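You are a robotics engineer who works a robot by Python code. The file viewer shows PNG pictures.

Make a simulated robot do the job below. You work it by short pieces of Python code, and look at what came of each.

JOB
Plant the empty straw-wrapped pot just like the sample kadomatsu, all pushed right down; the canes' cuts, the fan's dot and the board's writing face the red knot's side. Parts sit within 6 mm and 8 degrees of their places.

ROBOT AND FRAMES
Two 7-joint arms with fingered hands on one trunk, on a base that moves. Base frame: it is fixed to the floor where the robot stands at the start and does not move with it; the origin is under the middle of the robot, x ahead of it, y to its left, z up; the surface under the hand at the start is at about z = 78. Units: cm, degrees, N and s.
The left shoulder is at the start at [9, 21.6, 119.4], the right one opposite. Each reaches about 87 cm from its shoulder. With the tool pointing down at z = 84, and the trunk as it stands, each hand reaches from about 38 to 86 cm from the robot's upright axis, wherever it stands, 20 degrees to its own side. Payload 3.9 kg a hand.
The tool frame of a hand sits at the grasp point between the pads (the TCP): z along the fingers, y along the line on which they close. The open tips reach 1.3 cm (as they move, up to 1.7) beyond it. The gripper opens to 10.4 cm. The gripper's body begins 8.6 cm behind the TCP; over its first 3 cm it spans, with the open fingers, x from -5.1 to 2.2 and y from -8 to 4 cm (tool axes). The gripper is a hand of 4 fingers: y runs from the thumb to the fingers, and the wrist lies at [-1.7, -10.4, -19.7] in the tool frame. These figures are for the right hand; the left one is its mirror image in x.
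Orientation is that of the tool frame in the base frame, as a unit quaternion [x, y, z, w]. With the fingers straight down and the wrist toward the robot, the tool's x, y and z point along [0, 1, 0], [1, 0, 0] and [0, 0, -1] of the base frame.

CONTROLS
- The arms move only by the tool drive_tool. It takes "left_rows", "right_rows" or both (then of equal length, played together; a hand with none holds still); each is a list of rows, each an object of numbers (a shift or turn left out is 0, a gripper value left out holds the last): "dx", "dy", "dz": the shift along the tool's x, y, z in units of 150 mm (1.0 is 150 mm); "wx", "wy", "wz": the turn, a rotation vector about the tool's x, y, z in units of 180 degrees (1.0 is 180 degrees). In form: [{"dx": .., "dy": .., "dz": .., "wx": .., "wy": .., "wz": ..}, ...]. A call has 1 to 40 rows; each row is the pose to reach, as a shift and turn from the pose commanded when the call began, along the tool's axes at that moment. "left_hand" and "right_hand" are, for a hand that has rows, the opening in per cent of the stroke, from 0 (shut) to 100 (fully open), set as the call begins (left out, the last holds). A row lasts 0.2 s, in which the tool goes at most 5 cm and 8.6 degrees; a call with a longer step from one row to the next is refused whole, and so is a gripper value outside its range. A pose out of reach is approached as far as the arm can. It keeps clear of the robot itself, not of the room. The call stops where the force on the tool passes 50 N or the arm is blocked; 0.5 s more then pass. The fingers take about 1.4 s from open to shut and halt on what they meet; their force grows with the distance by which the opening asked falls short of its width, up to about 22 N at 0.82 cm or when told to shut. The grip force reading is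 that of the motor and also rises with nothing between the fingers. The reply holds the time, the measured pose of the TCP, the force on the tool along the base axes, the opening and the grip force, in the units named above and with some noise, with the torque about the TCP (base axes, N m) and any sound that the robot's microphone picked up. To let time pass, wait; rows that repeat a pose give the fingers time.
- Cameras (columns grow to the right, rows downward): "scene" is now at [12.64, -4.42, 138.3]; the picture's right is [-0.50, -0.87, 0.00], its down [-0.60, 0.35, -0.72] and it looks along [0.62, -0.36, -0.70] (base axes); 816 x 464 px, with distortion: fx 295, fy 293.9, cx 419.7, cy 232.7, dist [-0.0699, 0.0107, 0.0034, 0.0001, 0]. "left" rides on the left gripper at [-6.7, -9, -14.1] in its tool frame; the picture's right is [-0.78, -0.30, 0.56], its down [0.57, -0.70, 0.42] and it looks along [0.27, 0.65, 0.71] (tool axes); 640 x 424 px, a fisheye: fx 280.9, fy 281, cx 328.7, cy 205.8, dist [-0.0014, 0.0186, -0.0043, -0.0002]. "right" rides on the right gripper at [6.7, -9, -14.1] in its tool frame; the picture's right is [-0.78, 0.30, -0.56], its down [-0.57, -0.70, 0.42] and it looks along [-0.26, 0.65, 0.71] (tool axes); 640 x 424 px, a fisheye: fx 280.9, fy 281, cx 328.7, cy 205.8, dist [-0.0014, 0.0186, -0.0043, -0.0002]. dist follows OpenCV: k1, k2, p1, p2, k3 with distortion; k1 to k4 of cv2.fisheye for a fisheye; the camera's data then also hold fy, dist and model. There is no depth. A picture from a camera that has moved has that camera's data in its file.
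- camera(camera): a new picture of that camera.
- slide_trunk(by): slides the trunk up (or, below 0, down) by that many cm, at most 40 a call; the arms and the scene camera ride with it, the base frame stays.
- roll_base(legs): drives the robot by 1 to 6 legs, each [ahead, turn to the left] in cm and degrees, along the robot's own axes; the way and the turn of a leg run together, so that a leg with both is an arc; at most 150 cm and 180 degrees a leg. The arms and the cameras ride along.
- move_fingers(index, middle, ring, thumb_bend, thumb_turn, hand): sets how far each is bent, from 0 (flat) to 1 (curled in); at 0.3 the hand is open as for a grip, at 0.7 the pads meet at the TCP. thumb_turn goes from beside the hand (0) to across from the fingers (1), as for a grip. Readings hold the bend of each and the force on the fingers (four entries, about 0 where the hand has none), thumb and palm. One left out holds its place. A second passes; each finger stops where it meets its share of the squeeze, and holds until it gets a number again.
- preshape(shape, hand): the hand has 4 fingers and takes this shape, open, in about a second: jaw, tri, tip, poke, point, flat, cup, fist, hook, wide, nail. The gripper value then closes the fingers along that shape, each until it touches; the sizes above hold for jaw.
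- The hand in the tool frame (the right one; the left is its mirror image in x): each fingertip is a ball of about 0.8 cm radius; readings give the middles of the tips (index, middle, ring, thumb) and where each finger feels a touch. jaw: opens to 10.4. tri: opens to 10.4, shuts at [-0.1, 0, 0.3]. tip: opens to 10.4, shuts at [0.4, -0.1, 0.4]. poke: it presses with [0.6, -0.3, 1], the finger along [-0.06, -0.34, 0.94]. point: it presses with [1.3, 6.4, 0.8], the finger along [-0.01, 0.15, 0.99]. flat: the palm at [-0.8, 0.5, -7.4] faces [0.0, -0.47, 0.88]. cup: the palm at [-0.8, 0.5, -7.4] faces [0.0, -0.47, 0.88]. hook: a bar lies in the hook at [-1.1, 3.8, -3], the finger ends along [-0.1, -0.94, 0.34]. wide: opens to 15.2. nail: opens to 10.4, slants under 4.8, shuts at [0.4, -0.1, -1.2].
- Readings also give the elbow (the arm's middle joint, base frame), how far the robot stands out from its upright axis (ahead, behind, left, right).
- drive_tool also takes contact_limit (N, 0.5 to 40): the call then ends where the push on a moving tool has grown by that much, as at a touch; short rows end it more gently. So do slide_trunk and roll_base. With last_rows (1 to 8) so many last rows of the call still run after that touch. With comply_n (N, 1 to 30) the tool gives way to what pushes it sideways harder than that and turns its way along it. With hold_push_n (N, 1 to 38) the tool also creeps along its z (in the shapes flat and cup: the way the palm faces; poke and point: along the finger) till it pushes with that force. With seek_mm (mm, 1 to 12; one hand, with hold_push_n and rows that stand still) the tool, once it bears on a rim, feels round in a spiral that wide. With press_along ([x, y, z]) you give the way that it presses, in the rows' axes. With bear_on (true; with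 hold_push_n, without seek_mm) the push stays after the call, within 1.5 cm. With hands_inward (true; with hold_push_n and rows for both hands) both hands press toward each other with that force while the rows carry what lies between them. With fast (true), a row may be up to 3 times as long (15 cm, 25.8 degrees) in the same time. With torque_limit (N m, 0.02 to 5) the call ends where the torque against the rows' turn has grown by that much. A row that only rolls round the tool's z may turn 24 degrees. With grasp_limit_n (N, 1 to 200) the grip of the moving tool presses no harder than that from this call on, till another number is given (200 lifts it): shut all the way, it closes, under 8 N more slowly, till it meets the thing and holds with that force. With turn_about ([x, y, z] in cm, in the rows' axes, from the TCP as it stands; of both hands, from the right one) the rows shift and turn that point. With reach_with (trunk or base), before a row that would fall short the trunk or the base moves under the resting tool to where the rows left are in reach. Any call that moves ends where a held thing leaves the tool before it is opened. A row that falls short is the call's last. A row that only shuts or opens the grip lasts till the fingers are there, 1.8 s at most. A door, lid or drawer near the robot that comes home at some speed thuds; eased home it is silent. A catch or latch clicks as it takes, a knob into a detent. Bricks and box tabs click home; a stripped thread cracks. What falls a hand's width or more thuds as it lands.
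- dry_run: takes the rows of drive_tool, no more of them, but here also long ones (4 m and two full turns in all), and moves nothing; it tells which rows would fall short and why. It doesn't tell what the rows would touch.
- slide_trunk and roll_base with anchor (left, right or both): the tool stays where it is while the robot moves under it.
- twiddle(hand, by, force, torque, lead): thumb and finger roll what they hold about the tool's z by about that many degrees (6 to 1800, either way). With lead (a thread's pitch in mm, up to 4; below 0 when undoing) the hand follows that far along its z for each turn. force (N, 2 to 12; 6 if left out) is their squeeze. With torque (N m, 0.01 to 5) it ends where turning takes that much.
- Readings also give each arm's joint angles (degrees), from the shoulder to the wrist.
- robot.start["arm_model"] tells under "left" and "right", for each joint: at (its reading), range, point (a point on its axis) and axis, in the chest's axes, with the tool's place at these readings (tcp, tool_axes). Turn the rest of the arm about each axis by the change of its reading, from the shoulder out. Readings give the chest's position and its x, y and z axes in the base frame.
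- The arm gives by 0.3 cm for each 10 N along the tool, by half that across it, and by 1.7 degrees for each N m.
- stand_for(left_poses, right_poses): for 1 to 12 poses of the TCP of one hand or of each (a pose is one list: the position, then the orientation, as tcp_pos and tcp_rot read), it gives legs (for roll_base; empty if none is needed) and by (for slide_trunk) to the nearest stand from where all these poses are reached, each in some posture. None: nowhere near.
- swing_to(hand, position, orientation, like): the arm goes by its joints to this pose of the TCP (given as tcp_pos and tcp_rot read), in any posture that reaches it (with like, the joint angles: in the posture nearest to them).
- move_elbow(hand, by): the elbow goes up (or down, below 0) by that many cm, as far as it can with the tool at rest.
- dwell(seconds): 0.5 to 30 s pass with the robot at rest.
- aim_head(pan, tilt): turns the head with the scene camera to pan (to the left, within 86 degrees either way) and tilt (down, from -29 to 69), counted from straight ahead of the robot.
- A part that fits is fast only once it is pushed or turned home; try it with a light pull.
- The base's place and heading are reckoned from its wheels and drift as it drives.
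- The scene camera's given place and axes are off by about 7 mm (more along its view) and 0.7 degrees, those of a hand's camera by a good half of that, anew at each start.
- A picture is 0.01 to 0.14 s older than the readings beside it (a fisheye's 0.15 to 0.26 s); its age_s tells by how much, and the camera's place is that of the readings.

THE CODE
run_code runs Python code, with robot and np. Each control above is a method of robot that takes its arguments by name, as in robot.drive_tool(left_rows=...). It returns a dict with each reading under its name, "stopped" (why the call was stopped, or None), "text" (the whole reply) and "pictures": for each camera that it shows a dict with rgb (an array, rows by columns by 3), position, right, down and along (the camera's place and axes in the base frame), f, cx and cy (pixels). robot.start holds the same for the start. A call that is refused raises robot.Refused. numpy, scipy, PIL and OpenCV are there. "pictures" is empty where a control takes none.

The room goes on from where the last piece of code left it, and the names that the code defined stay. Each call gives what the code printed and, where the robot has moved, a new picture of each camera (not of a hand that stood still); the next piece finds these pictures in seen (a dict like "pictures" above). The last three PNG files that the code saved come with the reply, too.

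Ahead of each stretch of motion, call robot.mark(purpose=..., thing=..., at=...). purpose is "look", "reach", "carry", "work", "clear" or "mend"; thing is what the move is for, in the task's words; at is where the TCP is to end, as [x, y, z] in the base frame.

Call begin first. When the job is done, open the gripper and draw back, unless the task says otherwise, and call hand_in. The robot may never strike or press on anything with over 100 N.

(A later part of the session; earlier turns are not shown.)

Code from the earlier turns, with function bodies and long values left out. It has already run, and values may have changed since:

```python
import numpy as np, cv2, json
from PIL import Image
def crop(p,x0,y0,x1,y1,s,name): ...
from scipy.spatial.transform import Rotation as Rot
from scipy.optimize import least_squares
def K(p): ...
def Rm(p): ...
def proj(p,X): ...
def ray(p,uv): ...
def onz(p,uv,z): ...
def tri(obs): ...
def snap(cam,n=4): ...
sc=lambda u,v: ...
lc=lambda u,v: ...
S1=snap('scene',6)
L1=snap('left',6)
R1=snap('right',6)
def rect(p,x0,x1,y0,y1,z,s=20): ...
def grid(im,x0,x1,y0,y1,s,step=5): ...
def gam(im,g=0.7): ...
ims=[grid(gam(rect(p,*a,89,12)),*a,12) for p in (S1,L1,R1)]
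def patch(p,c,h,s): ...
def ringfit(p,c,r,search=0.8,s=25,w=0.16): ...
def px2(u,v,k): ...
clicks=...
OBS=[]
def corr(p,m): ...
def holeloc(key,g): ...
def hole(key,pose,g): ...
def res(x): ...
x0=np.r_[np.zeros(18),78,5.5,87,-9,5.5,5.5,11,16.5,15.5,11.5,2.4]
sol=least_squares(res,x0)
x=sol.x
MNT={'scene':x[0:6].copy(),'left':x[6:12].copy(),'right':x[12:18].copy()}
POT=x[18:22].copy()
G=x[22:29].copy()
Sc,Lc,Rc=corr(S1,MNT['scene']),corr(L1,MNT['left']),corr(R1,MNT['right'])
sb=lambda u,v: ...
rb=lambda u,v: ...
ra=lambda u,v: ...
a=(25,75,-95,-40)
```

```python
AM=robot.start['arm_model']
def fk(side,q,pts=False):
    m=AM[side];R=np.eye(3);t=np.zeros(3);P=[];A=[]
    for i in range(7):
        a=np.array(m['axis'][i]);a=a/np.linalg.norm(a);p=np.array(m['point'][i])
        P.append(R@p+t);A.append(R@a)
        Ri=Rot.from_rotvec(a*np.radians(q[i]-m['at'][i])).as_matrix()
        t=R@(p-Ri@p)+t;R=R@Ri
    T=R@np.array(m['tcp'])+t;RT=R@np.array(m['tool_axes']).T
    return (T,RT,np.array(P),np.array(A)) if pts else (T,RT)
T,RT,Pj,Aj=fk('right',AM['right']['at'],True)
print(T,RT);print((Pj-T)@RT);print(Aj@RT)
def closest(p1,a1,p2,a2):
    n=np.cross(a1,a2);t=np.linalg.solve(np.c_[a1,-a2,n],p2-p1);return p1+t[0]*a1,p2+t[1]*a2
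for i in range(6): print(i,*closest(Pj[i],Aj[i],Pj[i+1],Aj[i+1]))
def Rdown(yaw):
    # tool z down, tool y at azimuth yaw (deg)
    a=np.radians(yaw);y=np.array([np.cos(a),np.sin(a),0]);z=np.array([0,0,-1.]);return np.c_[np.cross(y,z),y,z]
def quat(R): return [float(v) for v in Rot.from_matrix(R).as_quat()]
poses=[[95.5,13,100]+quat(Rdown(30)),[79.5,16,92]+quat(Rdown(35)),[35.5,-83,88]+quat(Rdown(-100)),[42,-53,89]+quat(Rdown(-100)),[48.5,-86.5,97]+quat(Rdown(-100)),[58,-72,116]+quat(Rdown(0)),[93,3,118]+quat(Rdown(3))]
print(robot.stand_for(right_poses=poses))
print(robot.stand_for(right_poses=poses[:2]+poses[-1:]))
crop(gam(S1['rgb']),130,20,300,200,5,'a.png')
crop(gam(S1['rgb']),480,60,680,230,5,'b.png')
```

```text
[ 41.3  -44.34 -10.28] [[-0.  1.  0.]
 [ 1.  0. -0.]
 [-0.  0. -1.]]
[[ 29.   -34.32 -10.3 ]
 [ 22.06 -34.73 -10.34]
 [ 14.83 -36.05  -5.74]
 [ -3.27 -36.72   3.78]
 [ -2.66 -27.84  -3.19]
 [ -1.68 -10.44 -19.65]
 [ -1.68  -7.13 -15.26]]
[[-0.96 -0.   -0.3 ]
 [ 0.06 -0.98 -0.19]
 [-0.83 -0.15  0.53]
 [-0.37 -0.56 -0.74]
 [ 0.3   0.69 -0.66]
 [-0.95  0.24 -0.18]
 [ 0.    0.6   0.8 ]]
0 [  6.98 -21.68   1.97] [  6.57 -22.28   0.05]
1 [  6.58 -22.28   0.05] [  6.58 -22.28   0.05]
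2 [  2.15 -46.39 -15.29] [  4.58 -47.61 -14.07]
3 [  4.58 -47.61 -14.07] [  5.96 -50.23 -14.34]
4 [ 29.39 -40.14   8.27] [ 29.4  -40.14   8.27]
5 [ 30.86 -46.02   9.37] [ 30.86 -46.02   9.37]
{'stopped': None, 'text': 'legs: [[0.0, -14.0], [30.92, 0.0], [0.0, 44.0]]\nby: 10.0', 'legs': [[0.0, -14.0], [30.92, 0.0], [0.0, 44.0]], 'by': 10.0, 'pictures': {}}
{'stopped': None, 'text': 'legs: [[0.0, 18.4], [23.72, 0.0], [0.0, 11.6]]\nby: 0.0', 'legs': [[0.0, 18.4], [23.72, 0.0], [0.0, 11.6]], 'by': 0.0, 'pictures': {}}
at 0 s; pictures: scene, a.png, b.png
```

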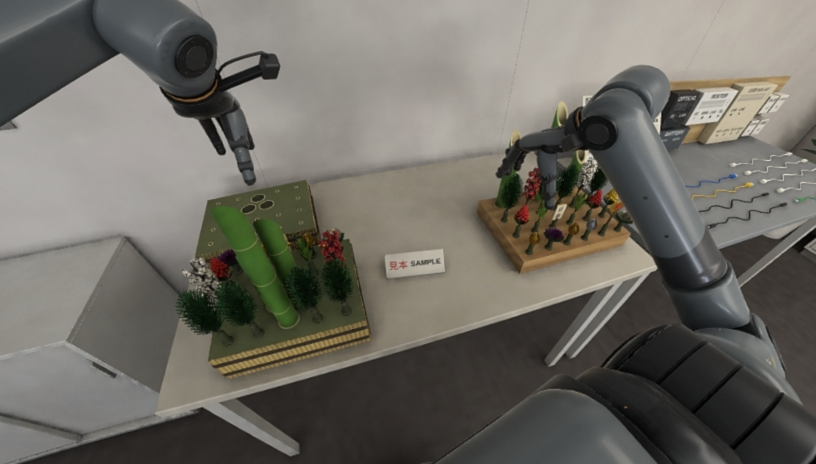

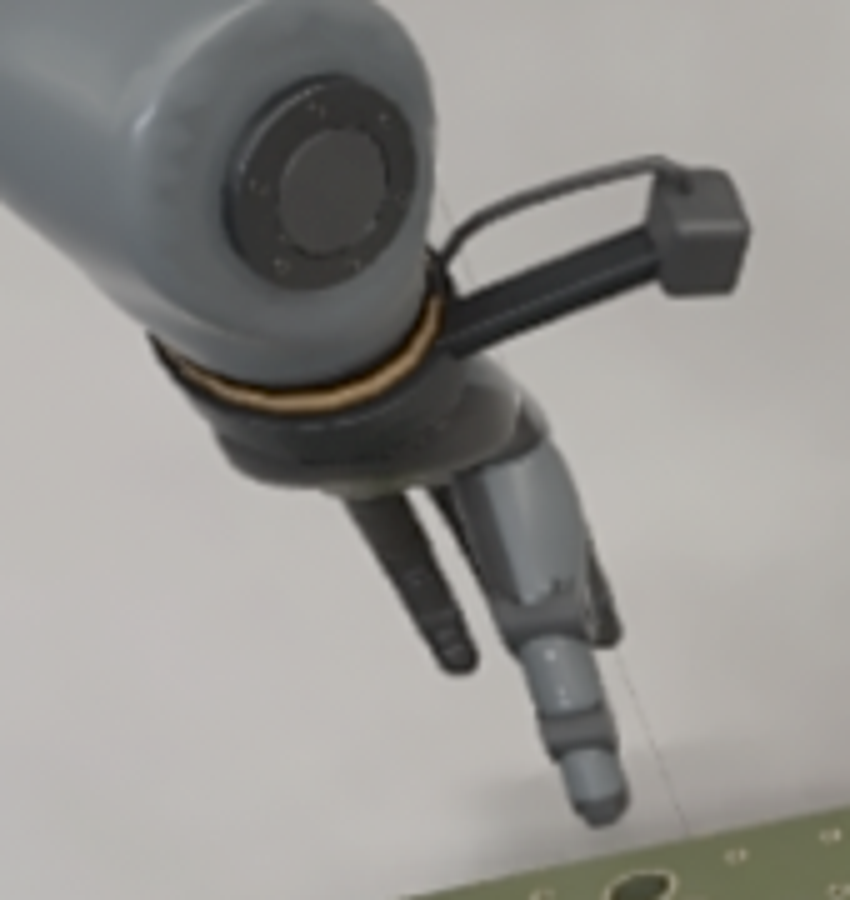

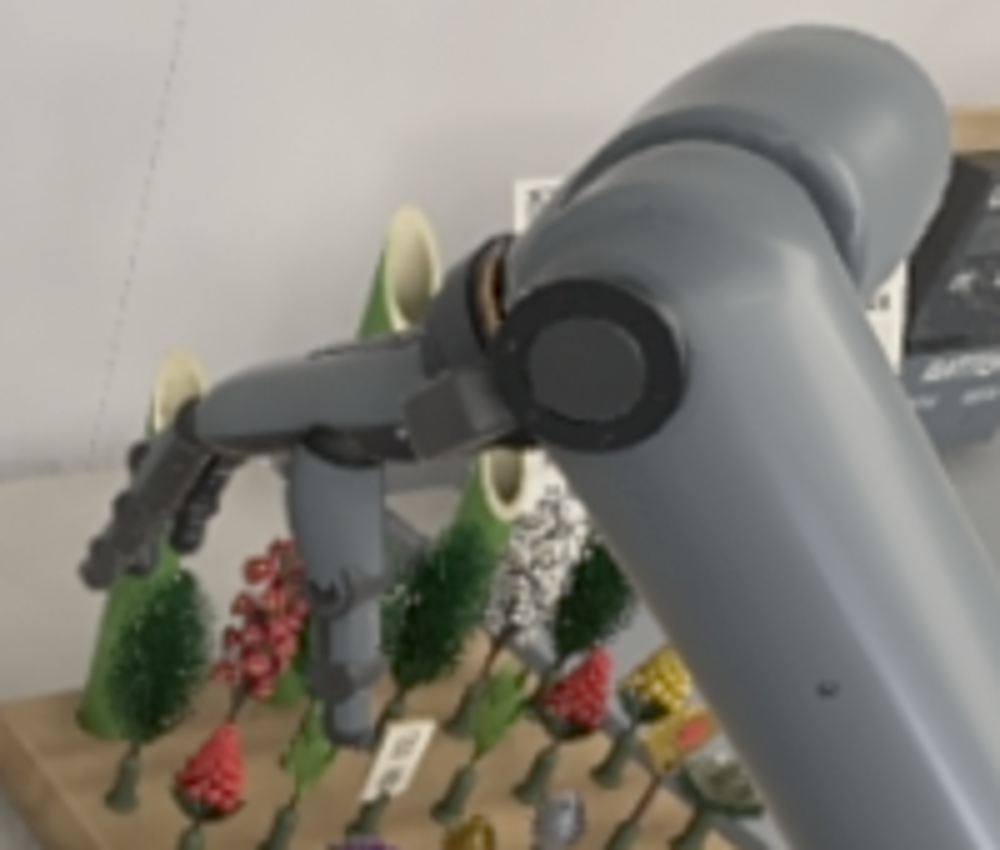

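```python
def ik(side,T,RT,q0,it=60,center=0.0):
    m=AM[side];lo,hi=np.array(m['range']).T;q=np.array(q0,float)
    for k in range(it):
        t,r,P,A=fk(side,q,True)
        e=np.r_[T-t,Rot.from_matrix(RT@r.T).as_rotvec()*20]
        J=np.r_[np.cross(A,t-P).T,A.T*20]
        Ji=J.T@np.linalg.inv(J@J.T+4*np.eye(6))
        dq=Ji@e
        u=(q-(lo+hi)/2)/((hi-lo)/2)
        if k<it-15: dq+=(np.eye(7)-np.linalg.pinv(J)@J)@(-center*u**5)
        dq*=min(1,0.3/max(abs(dq).max(),1e-9))
        q=np.clip(q+np.degrees(dq),lo+1,hi-1)
        if center==0 and np.linalg.norm(e)<0.02: break
    return q,np.linalg.norm(e),min((q-lo).min(),(hi-q).min())
def Rz(a): return Rot.from_euler('z',a,degrees=True).as_matrix()
def tochest(st,T,R):
    Rb=Rz(st[2]);return Rb.T@(np.array(T,float)-np.array([st[0],st[1],117.28+st[3]])),Rb.T@R
rng=np.random.default_rng(0)
def best_ik(side,st,T,R,n=4):
    lo,hi=np.array(AM[side]['range']).T;t,r=tochest(st,T,R);best=None
    seeds=[AM[side]['at'],[95,44,62,79,110,-85,126] if side=='right' else [-11,57,-41,134,-69,96,-17]]+[rng.uniform(lo*.6+hi*.4,hi*.6+lo*.4) for i in range(n-2)]
    for s in seeds:
        q,e,mg=ik(side,t,r,s,center=0.3)
        sc_=mg-100*max(e-0.1,0)
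        if best is None or sc_>best[0]: best=(sc_,q,e,mg)
    return best
print(onz(Rc,[[90,340],[70,385],[20,265],[60,305]],25),onz(Rc,[[90,340],[70,385],[20,265]],15))
print('table edge',onz(Sc,[[157,415],[655,268]],78.3),'legs',onz(Sc,[[295,454],[549,362],[568,355]],0))
tests=[('pineFL',[95.5,13,100],30),('cabL',[79.9,16,92],35),('cabR',[76.6,-5.8,92],25),('whitecab',[35.5,-83,88],-100),('gold1',[42,-53,89],-100),('pine4',[48.5,-86.5,97],-90),('pine1',[54,-56.5,97],-100),('tallpick',[58,-72,116],-20),('tallplace',[93.6,2.8,120],-17),('fan',[36.5,-76.7,94],-12),('fanplace',[83.7,4.3,97],-9)]
for st in [(18,-10,35,0),(20,-8,30,0),(20,-8,30,8)]:
    print(st)
    for n,T,yaw in tests:
        b=best_ik('right',st,T,Rdown(yaw),3);print('  ',n,b[1].round(),round(b[2],2),round(b[3]))
```

```text
[[ 20.   -19.84  25.  ]
 [  3.87 -21.09  25.  ]
 [ 22.94  13.68  25.  ]
 [ 22.67  -5.83  25.  ]] [[ 18.75 -18.01  15.  ]
 [  0.95 -19.4   15.  ]
 [ 21.99  18.99  15.  ]]
table edge [[ 47.43  31.22  78.3 ]
 [ 22.23 -85.68  78.3 ]] legs [[ 51.55  27.27   0.  ]
 [ 28.78 -86.39   0.  ]
 [ 26.38 -97.08   0.  ]]
(18, -10, 35, 0)
   pineFL [ 65.  49. -51.  72.  53. -68.  40.] 0.0 47
   cabL [ 53.  52. -56. 102.  40. -71.  62.] 0.0 42
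   cabR [  4.  23.  -2. 130.  11. -96.  25.] 0.0 14
   whitecab [126. 109.  98.  93. 124.  25. 100.] 0.0 38
   gold1 [ 57.  12. 126. 143. -46. -71. -15.] 1.15 1
   pine4 [124.  98.  94.  85.  94.  30. 128.] 0.0 44
   pine1 [ -65.   27.   77.  132. -139.  113.  -94.] 0.0 1
   tallpick [ -52.   47.  106.   99.   70. -105.   -3.] 0.0 10
   tallplace [106.  65. -89.  79.  76. -93.  84.] 0.0 22
   fan [-51.  14. 106.  93.  76. -95. -46.] 0.0 15
   fanplace [ 70.  70. -74. 112.  52. -88. 104.] 0.0 27
(20, -8, 30, 0)
   pineFL [ 69.  47. -57.  76.  55. -67.  44.] 0.0 48
   cabL [ 55.  48. -60. 105.  39. -72.  63.] 0.0 39
   cabR [  5.  60. -17. 135.  31. -81.  53.] 0.0 9
   whitecab [127. 106. 100.  92. 124.  23.  97.] 0.0 40
   gold1 [ 85.  41. 125. 142. -50. -50. -50.] 0.0 2
   pine4 [125.  95.  97.  85.  92.  29. 128.] 0.0 44
   pine1 [ 65.  16. 103. 129. -72. -72.  -2.] 0.0 15
   tallpick [107.  79.  78.  73. -73. -98. -81.] 0.0 17
   tallplace [109.  62. -90.  82.  78. -92.  85.] 0.0 23
   fan [-50.  19. 103.  90.  77. -95. -47.] 0.0 16
   fanplace [ 73.  66. -77. 114.  52. -88. 106.] 0.0 27
(20, -8, 30, 8)
   pineFL [ 58.  40. -50.  72.  44. -64.  41.] 0.0 51
   cabL [ 43.  39. -55.  97.  27. -68.  58.] 0.0 47
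   cabR [ -3.  32. -15. 126.  11. -79.  33.] 0.0 18
   whitecab [-20.  17. 101.  83.  -0. -71.  27.] 0.0 40
   gold1 [ 52.  -2. 134. 137. -33. -63.  -7.] 0.0 7
   pine4 [132. 104. 103.  80. 102.  16. 113.] 0.0 38
   pine1 [ 47.   2. 106. 128. -57. -75.  12.] 0.0 16
   tallpick [-45.  41.  95. 104.  67. -98.  -7.] 0.0 17
   tallplace [ 97.  64. -85.  89.  71. -89.  92.] 0.0 26
   fan [-45.  16. 100.  86.  72. -89. -54.] 0.0 21
   fanplace [ 53.  57. -65. 108.  36. -90. 102.] 0.0 25
at 0 s; pictures: none, as the robot has not moved
```

```python
robot.mark(purpose='look',thing='room between the robot and the table',at=[41.4,-44.3,106.9])
r=robot.aim_head(pan=0,tilt=69)
print(r['text'])
S2=snap('scene',4)
crop(gam(S2['rgb'],0.55),0,0,816,464,1.8,'a.png')
```

```text
time: 1.4
left_tcp_pos: [62.21, -0.23, 114.27]
left_tcp_rot: [0.707, 0.707, 0.0, 0.0]
left_wrist_force: [-0.5, 0.4, -1.1]
left_wrist_torque: [0.02, -0.01, 0.04]
left_finger_gap: 10.38
left_finger_force: 0.1
left_shape: jaw
left_bend: [0.3, 0.3, 0.3, 0.3, 0.98]
left_finger forces: [0.1, 0.0, 0.1, 0.1, 0.0, 0.0]
left_fingertips: [[-1.22, 5.88, 0.31], [1.11, 5.98, 0.43], [3.45, 5.96, 0.01], [-0.01, -5.98, 0.15]]
left_joint angles: [95.9, 44.6, -62.2, 79.1, -110.2, 85.4, -126.1]
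left_elbow: [35.64, 30.9, 126.64]
right_tcp_pos: [41.41, -44.34, 106.94]
right_tcp_rot: [0.707, 0.707, 0.0, 0.001]
right_wrist_force: [0.1, -0.3, 0.1]
right_wrist_torque: [0.01, 0.01, -0.03]
right_finger_gap: 10.37
right_finger_force: 0.0
right_shape: jaw
right_bend: [0.3, 0.3, 0.3, 0.3, 0.98]
right_finger forces: [0.1, 0.0, 0.0, 0.0, 0.1, 0.0]
right_fingertips: [[1.23, 5.82, 0.25], [-1.08, 6.0, 0.4], [-3.5, 5.93, 0.0], [0.02, -6.07, 0.14]]
right_joint angles: [-11.5, 57.0, 41.7, 134.7, 69.3, -96.7, 17.3]
right_elbow: [4.54, -47.33, 103.13]
trunk travel left (down, up): [-62.5, 31.5]
robot x, y, heading: [-0.36, -0.02, 0.1]
stands out: [69.9, 23.5, 38.1, 54.9]
chest position: [-0.02, 0.0, 117.28]
chest axes: [[1.0, 0.0, -0.0002], [0.0, 1.0, 0.0001], [0.0002, -0.0001, 1.0]]
head pan, tilt: [-0.1, 68.7]
at 1 s; pictures: scene, a.png
```

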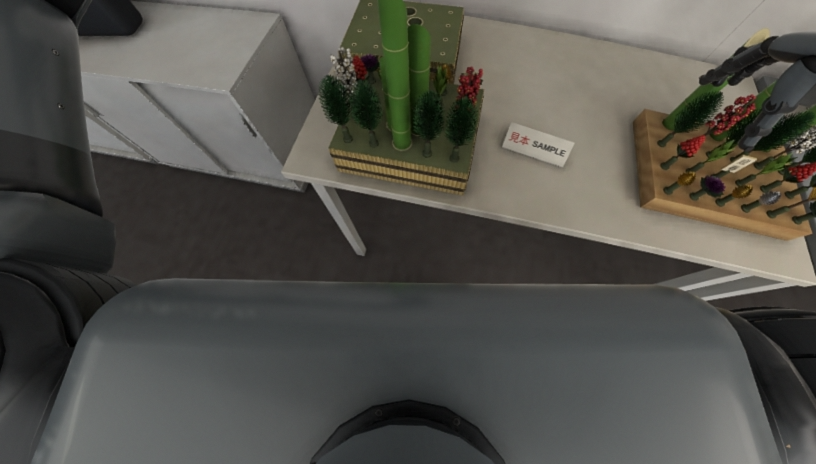

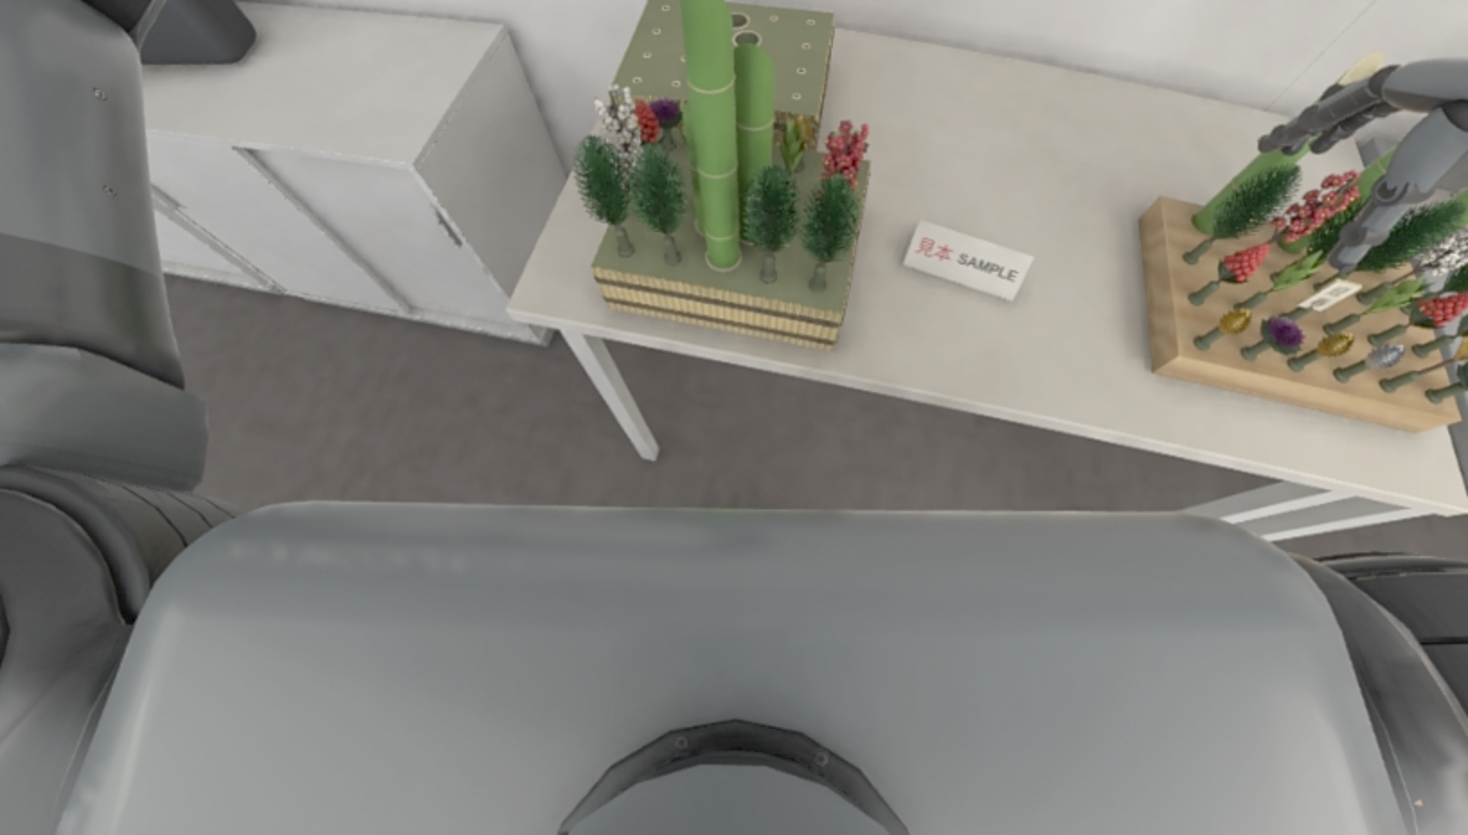

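```python
from scipy.spatial.transform import Slerp
LAST=[r]
def meas(side,r=None):
    r=r or LAST[0];return np.array(r[side+'_tcp_pos'],float),Rot.from_quat(r[side+'_tcp_rot']).as_matrix()
CMD={s:meas(s) for s in ('left','right')}
def torows(side,poses,base=None):
    T0,R0=base or CMD[side];rows=[]
    for T,R in poses:
        d=R0.T@(np.array(T)-T0)/15;w=Rot.from_matrix(R0.T@R).as_rotvec()/np.pi
        rows.append(dict(dx=float(d[0]),dy=float(d[1]),dz=float(d[2]),wx=float(w[0]),wy=float(w[1]),wz=float(w[2])))
    return rows
print(S2['position'])
for yaw in (90,130):
    poses=[([45,-20,90],Rdown(yaw/2)),([40,0,72],Rdown(yaw))]+[([xx,0,72],Rdown(yaw)) for xx in range(36,8,-2)]
    d=robot.dry_run(right_rows=torows('right',poses));print(yaw,d['text']);print({k:v for k,v in d.items() if k!='text'})
```

```text
[ 10.91  -0.03 135.09]
90 every row is in reach
right fingertips at the last pose, as now bent (base frame): [[8.7, 5.9, 71.8], [11.0, 6.0, 71.7], [13.4, 5.9, 72.1], [9.9, -6.0, 72.0]]
{'stopped': None, 'every row is in reach': '', 'right fingertips at the last pose, as now bent (base frame)': [[8.7, 5.9, 71.8], [11.0, 6.0, 71.7], [13.4, 5.9, 72.1], [9.9, -6.0, 72.0]], 'pictures': {}}
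130 every row is in reach
right fingertips at the last pose, as now bent (base frame): [[5.1, 3.8, 71.8], [6.8, 5.3, 71.7], [8.7, 6.8, 72.1], [13.7, -4.6, 72.0]]
{'stopped': None, 'every row is in reach': '', 'right fingertips at the last pose, as now bent (base frame)': [[5.1, 3.8, 71.8], [6.8, 5.3, 71.7], [8.7, 6.8, 72.1], [13.7, -4.6, 72.0]], 'pictures': {}}
at 1 s; pictures: scene
```

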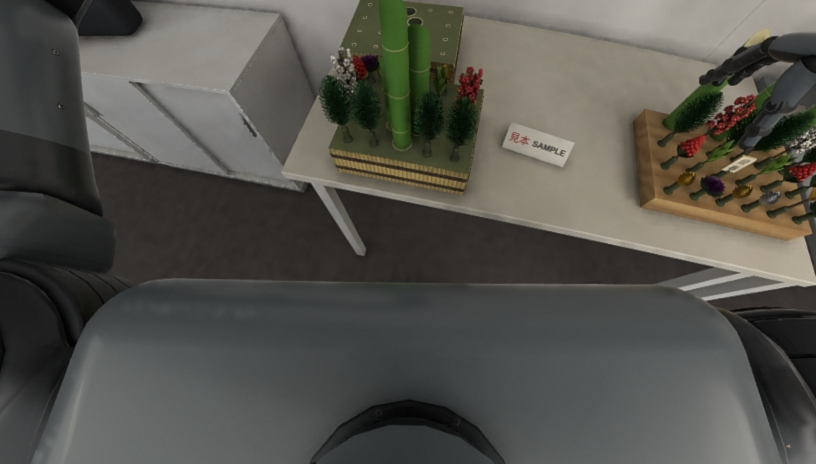

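```python
def Rfrom(z,y):
    z=np.array(z,float);z/=np.linalg.norm(z);y=np.array(y,float);y-=z*(y@z);y/=np.linalg.norm(y);return np.c_[np.cross(y,z),y,z]
for zz in (66,72,80,88):
    poses=[([45,-20,90],Rdown(45)),([40,0,zz],Rdown(110))]+[([xx,0,zz],Rdown(110)) for xx in range(30,-14,-2)]
    d=robot.dry_run(right_rows=torows('right',poses));print(zz,d['text'][:700])
```

```text
66 right hand would fall short: row 19, 20, 21, 22, 23, 24 (row 19: the arm would meet the robot's body; short by 1.0 cm and 0.0 degrees; no clear posture reaches the last pose from here; it does with the base 20.0 cm ahead and 0.0 to the left; with reach_with the robot looks for a place from which the rows are in reach)
right fingertips at the last pose, as now bent (base frame): [[-15.3, 5.2, 65.8], [-13.2, 6.1, 65.7], [-10.9, 6.8, 66.1], [-10.1, -5.6, 66.0]]
72 right hand would fall short: row 19, 20, 21, 22, 23, 24 (row 19: the arm would meet the robot's body; short by 1.0 cm and 0.0 degrees; no clear posture reaches the last pose from here; it does with the base 20.0 cm ahead and 0.0 to the left; with reach_with the robot looks for a place from which the rows are in reach)
right fingertips at the last pose, as now bent (base frame): [[-15.3, 5.2, 71.8], [-13.2, 6.0, 71.7], [-10.9, 6.8, 72.1], [-10.1, -5.6, 72.0]]
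80 right hand would fall short: row 8, 9, 10, 11, 12, 13, 14, 15, 16, 17, 18, 19, 20, 21, 22, 23, 24 (row 8: the arm would meet the robot's body; short by 1.6 cm and 0.0 degrees; no clear posture reaches the last pose from here; it does with the base 20.0 cm ahead and 0.0 to the left; with reach_with the robot looks for a place from which the rows are in reach)
right fingertips at the last pose, as now bent (base frame): [[-15.3, 5.2, 79.8], [-13.2, 6.0, 79.7], [-10.9, 6.8, 80.1], [-10.1, -5.6, 80.0]]
88 right hand would fall short: row 5, 6, 7, 8, 9, 10, 11, 12, 13, 14, 15, 16, 17, 18, 19, 20, 21, 22, 23, 24 (row 5: joint 4, 6 at its end (1 is at the shoulder); short by 0.6 cm and 0.0 degrees; no clear posture reaches the last pose from here; it does with the base 20.0 cm ahead and 0.0 to the left; with reach_with the robot looks for a place from which the rows are in reach)
right fingertips at the last pose, as now bent (base frame): [[-15.3, 5.1, 87.8], [-13.1, 6.0, 87.7], [-10.9, 6.7, 88.1], [-10.1, -5.6, 88.0]]
at 1 s; pictures: scene
```

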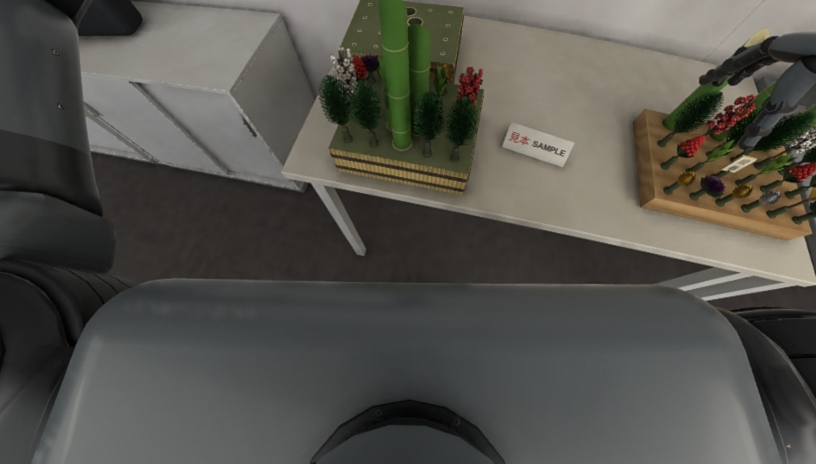

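```python
def virt(st,T,R):
    t,r=tochest(st,T,R);return t+np.array([0,0,117.28]),r
def arcpath(st,A,yA,B,yB,zt,n=6):
    sh=np.array(st[:2])+(Rz(st[2])@np.array([6.6,-22.3,0]))[:2]
    a=np.array(A[:2])-sh;b=np.array(B[:2])-sh
    out=[(A,Rdown(yA)),([A[0],A[1],zt],Rdown(yA))]
    for s in np.linspace(0,1,n+1)[1:]:
        az=(1-s)*np.arctan2(a[1],a[0])+s*np.arctan2(b[1],b[0]);ra_=(1-s)*np.linalg.norm(a)+s*np.linalg.norm(b)
        if s<1: ra_=max(ra_,42)
        out.append(([sh[0]+ra_*np.cos(az),sh[1]+ra_*np.sin(az),zt],Rdown((1-s)*yA+s*yB)))
    out.append((B,Rdown(yB)));return out
jobs=[('gold1',[42,-53,89],-90,[79,10.6,92.5],30,110),('whitecab',[35.5,-83,88],-100,[79.9,16,91.5],35,112),('purple',[40.5,-59,88],-95,[76.6,-5.8,91.5],20,110),('berry1',[48,-55,91],-95,[82,-6.6,95],20,112),('fan',[36.5,-76.7,94],-12,[83.7,4.3,97.5],-9,116),('board',[45,-65.6,92],-12,[78.2,5.1,95.5],-9,114),('pine4',[48.5,-86.5,97],-85,[96.8,13.5,100.5],32,120),('pine1',[54,-56.5,97],-95,[93.5,-8.3,100.5],15,118),('tall',[58,-72,109],-30,[93.6,2.8,112],-27,124)]
for st in [(25,-1,14,14),(25,-2,8,14),(24,-3,18,12)]:
    print(st)
    for n,A,yA,B,yB,zt in jobs:
        P=[([A[0],A[1],zt],Rdown(yA))]+arcpath(st,A,yA,B,yB,zt)
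        d=robot.dry_run(right_rows=torows('right',[virt(st,*p) for p in P]));print('  ',n,d['text'].split('\n')[0][:260])
```

```text
(25, -1, 14, 14)
   gold1 right hand would fall short: row 1, 2, 3, 4 (row 1: joint 4, 6 at its end (1 is at the shoulder); short by 34.5 cm and 89.0 degrees; another posture of the arm reaches the last pose; with reach_with the robot looks for a place from which the rows are in reach)
   whitecab every row is in reach
   purple right hand would fall short: row 1, 2, 3, 4, 5 (row 1: joint 4, 6 at its end (1 is at the shoulder); short by 37.6 cm and 92.0 degrees; another posture of the arm reaches the last pose; with reach_with the robot looks for a place from which the rows are in rea
   berry1 right hand would fall short: row 1, 2, 3, 4 (row 1: joint 4, 6 at its end (1 is at the shoulder); short by 29.1 cm and 88.0 degrees; another posture of the arm reaches the last pose; with reach_with the robot looks for a place from which the rows are in reach)
   fan every row is in reach
   board every row is in reach
   pine4 right hand would fall short: row 9 (row 9: the arm would meet the other arm; short by 2.6 cm and 2.0 degrees; another posture of the arm reaches the last pose; with reach_with the robot looks for a place from which the rows are in reach)
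   pine1 right hand would fall short: row 1, 2, 10 (row 1: joint 4, 6 at its end (1 is at the shoulder); short by 22.0 cm and 75.0 degrees; another posture of the arm reaches the last pose; with reach_with the robot looks for a place from which the rows are in reach)
   tall right hand would fall short: row 9, 10 (row 9: the arm would meet the other arm; short by 6.1 cm and 0.0 degrees; another posture of the arm reaches the last pose; with reach_with the robot looks for a place from which the rows are in reach)
(25, -2, 8, 14)
   gold1 right hand would fall short: row 1, 2, 3, 4 (row 1: joint 4, 6 at its end (1 is at the shoulder); short by 28.8 cm and 82.0 degrees; another posture of the arm reaches the last pose; with reach_with the robot looks for a place from which the rows are in reach)
   whitecab right hand would fall short: row 9, 10 (row 9: the arm would meet the other arm; short by 10.4 cm and 10.0 degrees; another posture of the arm reaches the last pose; with reach_with the robot looks for a place from which the rows are in reach)
   purple right hand would fall short: row 1, 2, 3, 4 (row 1: joint 4, 6 at its end (1 is at the shoulder); short by 31.1 cm and 83.0 degrees; another posture of the arm reaches the last pose; with reach_with the robot looks for a place from which the rows are in reach)
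   berry1 right hand would fall short: row 1, 2, 3, 4 (row 1: joint 4, 6 at its end (1 is at the shoulder); short by 23.2 cm and 80.0 degrees; another posture of the arm reaches the last pose; with reach_with the robot looks for a place from which the rows are in reach)
   fan every row is in reach
   board every row is in reach
   pine4 right hand would fall short: row 9, 10 (row 9: the arm would meet the other arm; short by 11.5 cm and 10.0 degrees; another posture of the arm reaches the last pose; with reach_with the robot looks for a place from which the rows are in reach)
   pine1 right hand would fall short: row 1, 9, 10 (row 1: joint 4, 6 at its end (1 is at the shoulder); short by 15.1 cm and 63.0 degrees; another posture of the arm reaches the last pose; with reach_with the robot looks for a place from which the rows are in reach)
   tall right hand would fall short: row 9, 10 (row 9: the arm would meet the other arm; short by 11.0 cm and 0.0 degrees; the last pose is in reach with the trunk moved by 10.0 cm; with reach_with the robot looks for a place from which the rows are in reach)
(24, -3, 18, 12)
   gold1 right hand would fall short: row 1, 2, 3, 4, 5 (row 1: joint 4 at its end (1 is at the shoulder); short by 36.4 cm and 94.0 degrees; another posture of the arm reaches the last pose; with reach_with the robot looks for a place from which the rows are in reach)
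   whitecab every row is in reach
   purple right hand would fall short: row 1, 2, 3, 4 (row 1: joint 4 at its end (1 is at the shoulder); short by 40.0 cm and 98.0 degrees; another posture of the arm reaches the last pose; with reach_with the robot looks for a place from which the rows are in reach)
   berry1 right hand would fall short: row 1, 2, 3, 4 (row 1: joint 4, 6 at its end (1 is at the shoulder); short by 31.2 cm and 94.0 degrees; another posture of the arm reaches the last pose; with reach_with the robot looks for a place from which the rows are in reach)
   fan every row is in reach
   board every row is in reach
   pine4 every row is in reach
   pine1 right hand would fall short: row 1, 2, 3, 4, 10 (row 1: joint 4, 6 at its end (1 is at the shoulder); short by 25.1 cm and 85.0 degrees; another posture of the arm reaches the last pose; with reach_with the robot looks for a place from which the rows are in re
   tall right hand would fall short: row 9, 10 (row 9: the arm would meet the other arm; short by 4.2 cm and 0.0 degrees; another posture of the arm reaches the last pose; with reach_with the robot looks for a place from which the rows are in reach)
at 1 s; pictures: scene
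```

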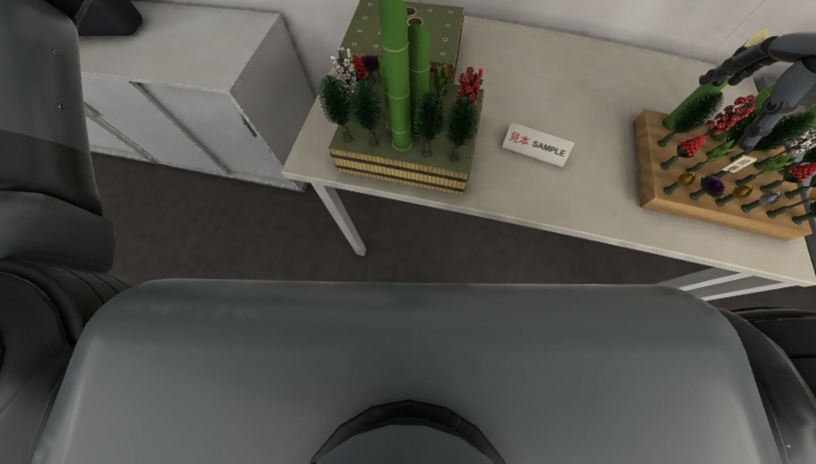

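```python
def test(st,jobs,rmin=36):
    for n,A,yA,B,yB,zt in jobs:
        P=[([A[0]+8,A[1]-6,zt],Rdown(yA/2-15)),([A[0],A[1],zt],Rdown(yA))]+arcpath(st,A,yA,B,yB,zt)
        d=robot.dry_run(right_rows=torows('right',[virt(st,*p) for p in P]));print('  ',n,d['text'].split('\n')[0][:150].replace('right hand would fall short:',''))
j1=[('gold1',[42,-53,89],-80,[79,10.6,92.5],30,103),('whitecab',[35.5,-83,88],-100,[79.9,16,91.5],35,105),('purple',[40.5,-59,88],-95,[76.6,-5.8,91.5],20,103),('berry1',[48,-55,91],-95,[82,-6.6,95],20,105),('berry2',[43,-77.6,91],-95,[85.4,15.2,95],35,108),('fan',[36.5,-76.7,94],-12,[83.7,4.3,97.5],-9,110),('board',[45,-65.6,92],-12,[78.2,5.1,95.5],-9,108)]
j2=[('pine4',[48.5,-86.5,97],-85,[93.5,-8.3,100.5],15,118),('pine3',[51,-74.5,97],-85,[96.8,13.5,100.5],32,118),('pine1',[54,-56.5,97],-110,[94.3,-2.8,100.5],15,115),('plumR',[53,-62.5,97],-100,[91,14.3,100.5],30,116),('tall',[58,-72,109],-30,[93.6,2.8,112],-27,124)]
for st in [(26,0,12,20),(26,0,12,26),(28,2,12,24)]:
    print(st);test(st,j1)
for st in [(28,2,12,18),(28,2,12,24),(32,0,12,26)]:
    print(st);test(st,j2)
```

```text
(26, 0, 12, 20)
   gold1  row 2 (row 2: the arm would meet the robot's body; short by 4.9 cm and 12.0 degrees; another posture of the arm reaches t
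   whitecab every row is in reach
   purple every row is in reach
   berry1 every row is in reach
   berry2 every row is in reach
   fan every row is in reach
   board every row is in reach
(26, 0, 12, 26)
   gold1 every row is in reach
   whitecab every row is in reach
   purple every row is in reach
   berry1 every row is in reach
   berry2 every row is in reach
   fan every row is in reach
   board every row is in reach
(28, 2, 12, 24)
   gold1 every row is in reach
   whitecab every row is in reach
   purple every row is in reach
   berry1 every row is in reach
   berry2 every row is in reach
   fan  row 3 (row 3: the arm is stretched; short by 1.8 cm and 0.0 degrees; another posture of the arm reaches the last pose; wi
   board every row is in reach
(28, 2, 12, 18)
   pine4  row 1, 2 (row 1: the arm is stretched; short by 3.5 cm and 4.0 degrees; another posture of the arm reaches the last pose;
   pine3  row 10 (row 10: the arm would meet the other arm; short by 1.0 cm and 1.0 degrees; another posture of the arm reaches the
   pine1 every row is in reach
   plumR every row is in reach
   tall  row 10 (row 10: the arm would meet the other arm; short by 1.5 cm and 0.0 degrees; another posture of the arm reaches the
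(28, 2, 12, 24)
   pine4  row 1, 2 (row 1: the arm is stretched; short by 3.5 cm and 4.0 degrees; another posture of the arm reaches the last pose;
   pine3 every row is in reach
   pine1 every row is in reach
   plumR every row is in reach
   tall every row is in reach
(32, 0, 12, 26)
   pine4 every row is in reach
   pine3 every row is in reach
   pine1 every row is in reach
   plumR every row is in reach
   tall every row is in reach
at 1 s; pictures: scene
```

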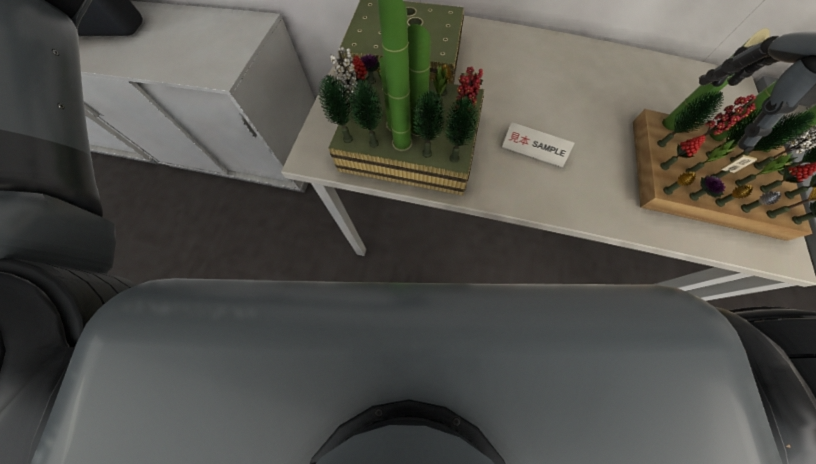

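```python
def test(st,jobs,rmin=36):
    for n,A,yA,B,yB,zt in jobs:
        P=[([55,-62,zt],Rdown(-45)),([A[0],A[1],zt],Rdown(yA))]+arcpath(st,A,yA,B,yB,zt)
        d=robot.dry_run(right_rows=torows('right',[virt(st,*p) for p in P]));t=d['text'].split('\n')[0]
        if 'every' not in t: print('  ',n,t[:150].replace('right hand would fall short:',''))
for st in [(28,-3,12,26),(27,-3,16,26),(28,-2,14,25),(29,-4,16,27)]:
    print(st);test(st,j1+j2)
def fakecam(side,T,R):
    p=dict(R1 if side=='right' else L1);T0,R0=meas(side,robot.start)
    Rc_=R0.T@Rm(p);pc=R0.T@(p['position']-T0)
    p['position']=np.array(T)+R@pc;p['right'],p['down'],p['along']=(R@Rc_).T;return p
KEYS=[(r_,c) for r_ in range(4) for c in range(-2,3) if r_<2 or (r_==2 and abs(c)==2) or (r_==3 and c!=0)]+['cB','cL','cR']
H=np.array([hole(k,POT,G) for k in KEYS]);print(dict(zip(KEYS,H.round(1).tolist())))
st=(28,-2,14,25)
for T,R in [([90,34,103],Rdown(-35)),([88,34,103],Rdown(-30)@Rot.from_euler('x',-20,degrees=True).as_matrix()),([90,33,106],Rdown(-35)@Rot.from_euler('x',-25,degrees=True).as_matrix())]:
    c=fakecam('left',T,R);uv=proj(c,H);print(c['position'],c['along'],uv.min(0),uv.max(0),R[:,2])
    print(robot.dry_run(left_rows=torows('left',[virt(st,T,R)]))['text'].split('\n')[0])
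```

```text
(28, -3, 12, 26)
   gold1  row 2, 3, 4 (row 2: the arm would meet the robot's body; short by 2.4 cm and 5.0 degrees; another posture of the arm reac
   pine3  row 10 (row 10: the arm would meet the other arm; short by 1.1 cm and 1.0 degrees; another posture of the arm reaches the
   plumR  row 10 (row 10: the arm would meet the other arm; short by 1.5 cm and 2.0 degrees; another posture of the arm reaches the
   tall  row 10, 11 (row 10: the arm would meet the other arm; short by 5.1 cm and 0.0 degrees; another posture of the arm reaches
(27, -3, 16, 26)
   gold1  row 2, 3, 4 (row 2: the arm would meet the robot's body; short by 3.6 cm and 8.0 degrees; another posture of the arm reac
(28, -2, 14, 25)
   gold1  row 2, 3, 4 (row 2: the arm would meet the robot's body; short by 2.8 cm and 6.0 degrees; another posture of the arm reac
   pine3  row 10 (row 10: the arm would meet the other arm; short by 1.1 cm and 1.0 degrees; another posture of the arm reaches the
   tall  row 11 (row 11: the arm would meet the other arm; short by 12.1 cm and 0.0 degrees; another posture of the arm reaches th
(29, -4, 16, 27)
   gold1  row 2, 3, 4, 5 (row 2: the arm would meet the robot's body; short by 5.9 cm and 13.0 degrees; another posture of the arm 
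   purple  row 2, 4 (row 2: the arm would meet the robot's body; short by 0.6 cm and 2.0 degrees; another posture of the arm reaches
   berry1  row 2 (row 2: the arm would meet the robot's body; short by 3.8 cm and 20.0 degrees; another posture of the arm reaches t
   pine4  row 1 (row 1: joint 4, 6 at its end (1 is at the shoulder); short by 23.7 cm and 36.0 degrees; another posture of the arm
   pine3  row 1 (row 1: joint 4, 6 at its end (1 is at the shoulder); short by 23.7 cm and 36.0 degrees; another posture of the arm
   tall  row 1, 10 (row 1: joint 4, 6 at its end (1 is at the shoulder); short by 23.0 cm and 37.0 degrees; another posture of the
{(0, -2): [76.6, -5.8, 87.2], (0, -1): [77.4, -0.3, 87.2], (0, 0): [78.2, 5.1, 87.2], (0, 1): [79.1, 10.6, 87.2], (0, 2): [79.9, 16.1, 87.2], (1, -2): [82.0, -6.6, 87.2], (1, -1): [82.9, -1.2, 87.2], (1, 0): [83.7, 4.3, 87.2], (1, 1): [84.5, 9.8, 87.2], (1, 2): [85.3, 15.2, 87.2], (2, -2): [87.7, -7.5, 87.2], (2, 2): [91.0, 14.4, 87.2], (3, -2): [93.5, -8.4, 87.2], (3, -1): [94.3, -2.9, 87.2], (3, 1): [96.0, 8.0, 87.2], (3, 2): [96.8, 13.5, 87.2], 'cB': [93.6, 2.8, 87.2], 'cL': [89.7, 5.8, 87.2], 'cR': [89.0, 1.1, 87.2]}
[ 78.78  33.75 117.3 ] [ 0.68 -0.15 -0.71] [427.47  45.02] [579.96 179.47] [ 0.  0. -1.]
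left hand would fall short: row 1 (row 1: joint 7 at its end (1 is at the shoulder); short by 17.1 cm and 20.0 degrees; another posture of the arm reaches the last pose; with reach_with the robot looks for a place from which the rows are in reach)
[ 73.08  34.95 113.34] [ 0.87 -0.2  -0.45] [461.78  95.02] [619.23 219.2 ] [ 0.3  -0.17 -0.94]
left hand would fall short: row 1 (row 1: joint 7 at its end (1 is at the shoulder); short by 13.5 cm and 16.0 degrees; another posture of the arm reaches the last pose; with reach_with the robot looks for a place from which the rows are in reach)
[ 74.52  35.73 115.14] [ 0.88 -0.29 -0.37] [474.19 125.95] [621.31 247.4 ] [ 0.35 -0.24 -0.91]
left hand would fall short: row 1 (row 1: joint 7 at its end (1 is at the shoulder); short by 14.5 cm and 21.0 degrees; another posture of the arm reaches the last pose; with reach_with the robot looks for a place from which the rows are in reach)
at 1 s; pictures: scene
```

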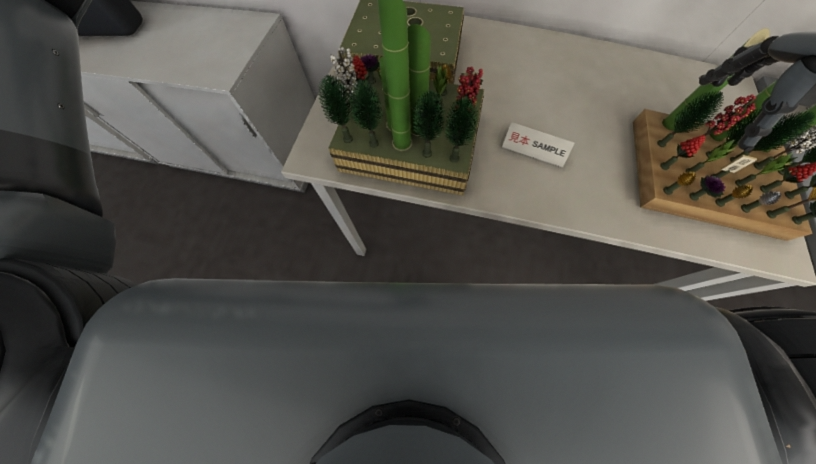

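```python
S2c=corr(S2,MNT['scene'])
print('leg foot',onz(S2c,[[363,254]],0),'table corner',onz(S2c,[[283,172]],78.3))
s2=lambda u,v:(u/1.8-.5,v/1.8-.5)
st=(26,-1,13,26)
T0,R0=meas('left',robot.start);RcL=R0.T@Rm(L1);pcL=R0.T@(L1['position']-T0)
T0,R0=meas('right',robot.start);RcR=R0.T@Rm(R1);pcR=R0.T@(R1['position']-T0)
print(pcL,pcR)
pts=np.r_[H,H+[0,0,13]]
cands=[]
rng=np.random.default_rng(1)
for i in range(6000):
    c=np.array([rng.uniform(76,92),rng.uniform(27,36),rng.uniform(100,112)])
    R=Rdown(rng.uniform(-100,20))@Rot.from_euler('xy',[rng.uniform(-60,30),rng.uniform(-50,50)],degrees=True).as_matrix()
    T=c-R@pcL
    cam=fakecam('left',T,R);uv=proj(cam,pts)
    ok=((uv[:,0]>385)|(uv[:,1]<125))&(uv[:,0]<615)&(uv[:,1]>12)&(uv[:,1]<410)&(np.hypot(uv[:,0]-328,uv[:,1]-206)<295)
    if not ok.all(): continue
    hp=T+np.array([[0,7.5,1],[0,-7,1],[5,7.5,0],[-2.5,7.5,0],[5,-5,-12],[1.7,-10.4,-19.7]])@R.T
    if hp[:,1].min()<28 or hp[:,2].min()<88 or hp[:,0].max()>106: continue
    t,r_=tochest(st,T,R)
    q,e,mg=ik('left',t,r_,AM['left']['at'],center=0.3)
    if e<0.1: cands.append((np.linalg.norm(c-[86,4,87]),mg,c,T,R,q))
print(len(cands));cands.sort(key=lambda a:a[0]-0.1*min(a[1],25))
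for cnd in cands[:12]:
    d=robot.dry_run(left_rows=torows('left',[virt(st,cnd[3],cnd[4])]))['text'].split('\n')[0][:90]
    print(round(cnd[0],1),round(cnd[1]),cnd[2],cnd[3],cnd[4][:,2],cnd[5].round(),d)
```

```text
leg foot [[51.73 26.18  0.  ]] table corner [[47.58 31.17 78.3 ]]
[ -6.64  -9.05 -14.3 ] [  6.6   -9.02 -13.98]
0
at 1 s; pictures: none, as the robot has not moved
```

```python
from collections import Counter
cnt=Counter();cands=[]
pts=np.r_[H,H+[0,0,7]]
qnat=[30,40,-40,90,-30,70,-30]
qmirror=[-11,57,-41,134,-69,96,-17]
print(fk('left',qmirror))
for i in range(20000):
    c=np.array([rng.uniform(70,92),rng.uniform(27,38),rng.uniform(100,116)])
    R=Rdown(rng.uniform(-120,40))@Rot.from_euler('xy',[rng.uniform(-80,40),rng.uniform(-70,70)],degrees=True).as_matrix()
    T=c-R@pcL
    hp=T+np.array([[0,7.5,1],[0,-7,1],[5,7.5,0],[-2.5,7.5,0],[5,-5,-12],[1.7,-10.4,-19.7]])@R.T
    if hp[:,1].min()<26 or hp[:,2].min()<88 or hp[:,0].max()>106: cnt['room']+=1;continue
    cam=fakecam('left',T,R);uv=proj(cam,pts)
    ok=((uv[:,0]>385)|(uv[:,1]<125))&(uv[:,0]<625)&(uv[:,1]>8)&(uv[:,1]<415)&(np.hypot(uv[:,0]-328,uv[:,1]-206)<305)
    if not ok.all(): cnt['view']+=1;continue
    t,r_=tochest(st,T,R)
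    for nm,q0 in (('same',AM['left']['at']),('nat',qmirror)):
        q,e,mg=ik('left',t,r_,q0,center=0.3)
        if e<0.1: cands.append((np.linalg.norm(c-[86,4,87]),mg,c,T,R,q,nm));cnt[nm]+=1
        else: cnt['ik']+=1
print(cnt);cands.sort(key=lambda a:a[0]-0.1*min(a[1],25))
for nm in ('same','nat'):
  for cnd in [c for c in cands if c[6]==nm][:7]:
    d=robot.dry_run(left_rows=torows('left',[virt(st,cnd[3],cnd[4])]))['text'].split('\n')[0][:90]
    print(nm,round(cnd[0],1),round(cnd[1]),cnd[2],cnd[3],cnd[4][:,2],cnd[5].round(),d)
```

```text
(array([  7.42,   4.39, -22.39]), array([[-0.21, -0.88, -0.43],
       [ 0.07,  0.42, -0.9 ],
       [ 0.98, -0.22, -0.03]]))
Counter({'room': 14103, 'view': 5847, 'ik': 96, 'nat': 4})
nat 41.4 22 [ 72.72  37.24 107.72] [ 87.66  30.03 100.27] [ 0.31 -0.77 -0.56] [ 45.  28. -92.  24.  38.  60.  80.] left hand would fall short: row 1 (row 1: the arm is stretched; short by 0.4 cm and 0.0 de
nat 41.5 22 [ 80.05  33.75 115.32] [ 90.34  31.13 100.57] [-0.04 -0.34 -0.94] [ 57.  32. -84.  24. -23.  45. 112.] left hand would fall short: row 1 (row 1: joint 7 at its end (1 is at the shoulder); short
nat 41.4 19 [ 72.14  37.54 107.  ] [86.66 29.98 99.1 ] [ 0.28 -0.8  -0.53] [  47.   26. -108.   21.   53.   63.   82.] left hand would fall short: row 1 (row 1: joint 7 at its end (1 is at the shoulder); short
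nat 42.9 40 [ 75.26  36.54 112.86] [ 88.21  30.52 101.6 ] [ 0.19 -0.72 -0.67] [ 43.  39. -74.  42.   6.  41. 100.] left hand would fall short: row 1 (row 1: joint 7 at its end (1 is at the shoulder); short
at 1 s; pictures: scene
```

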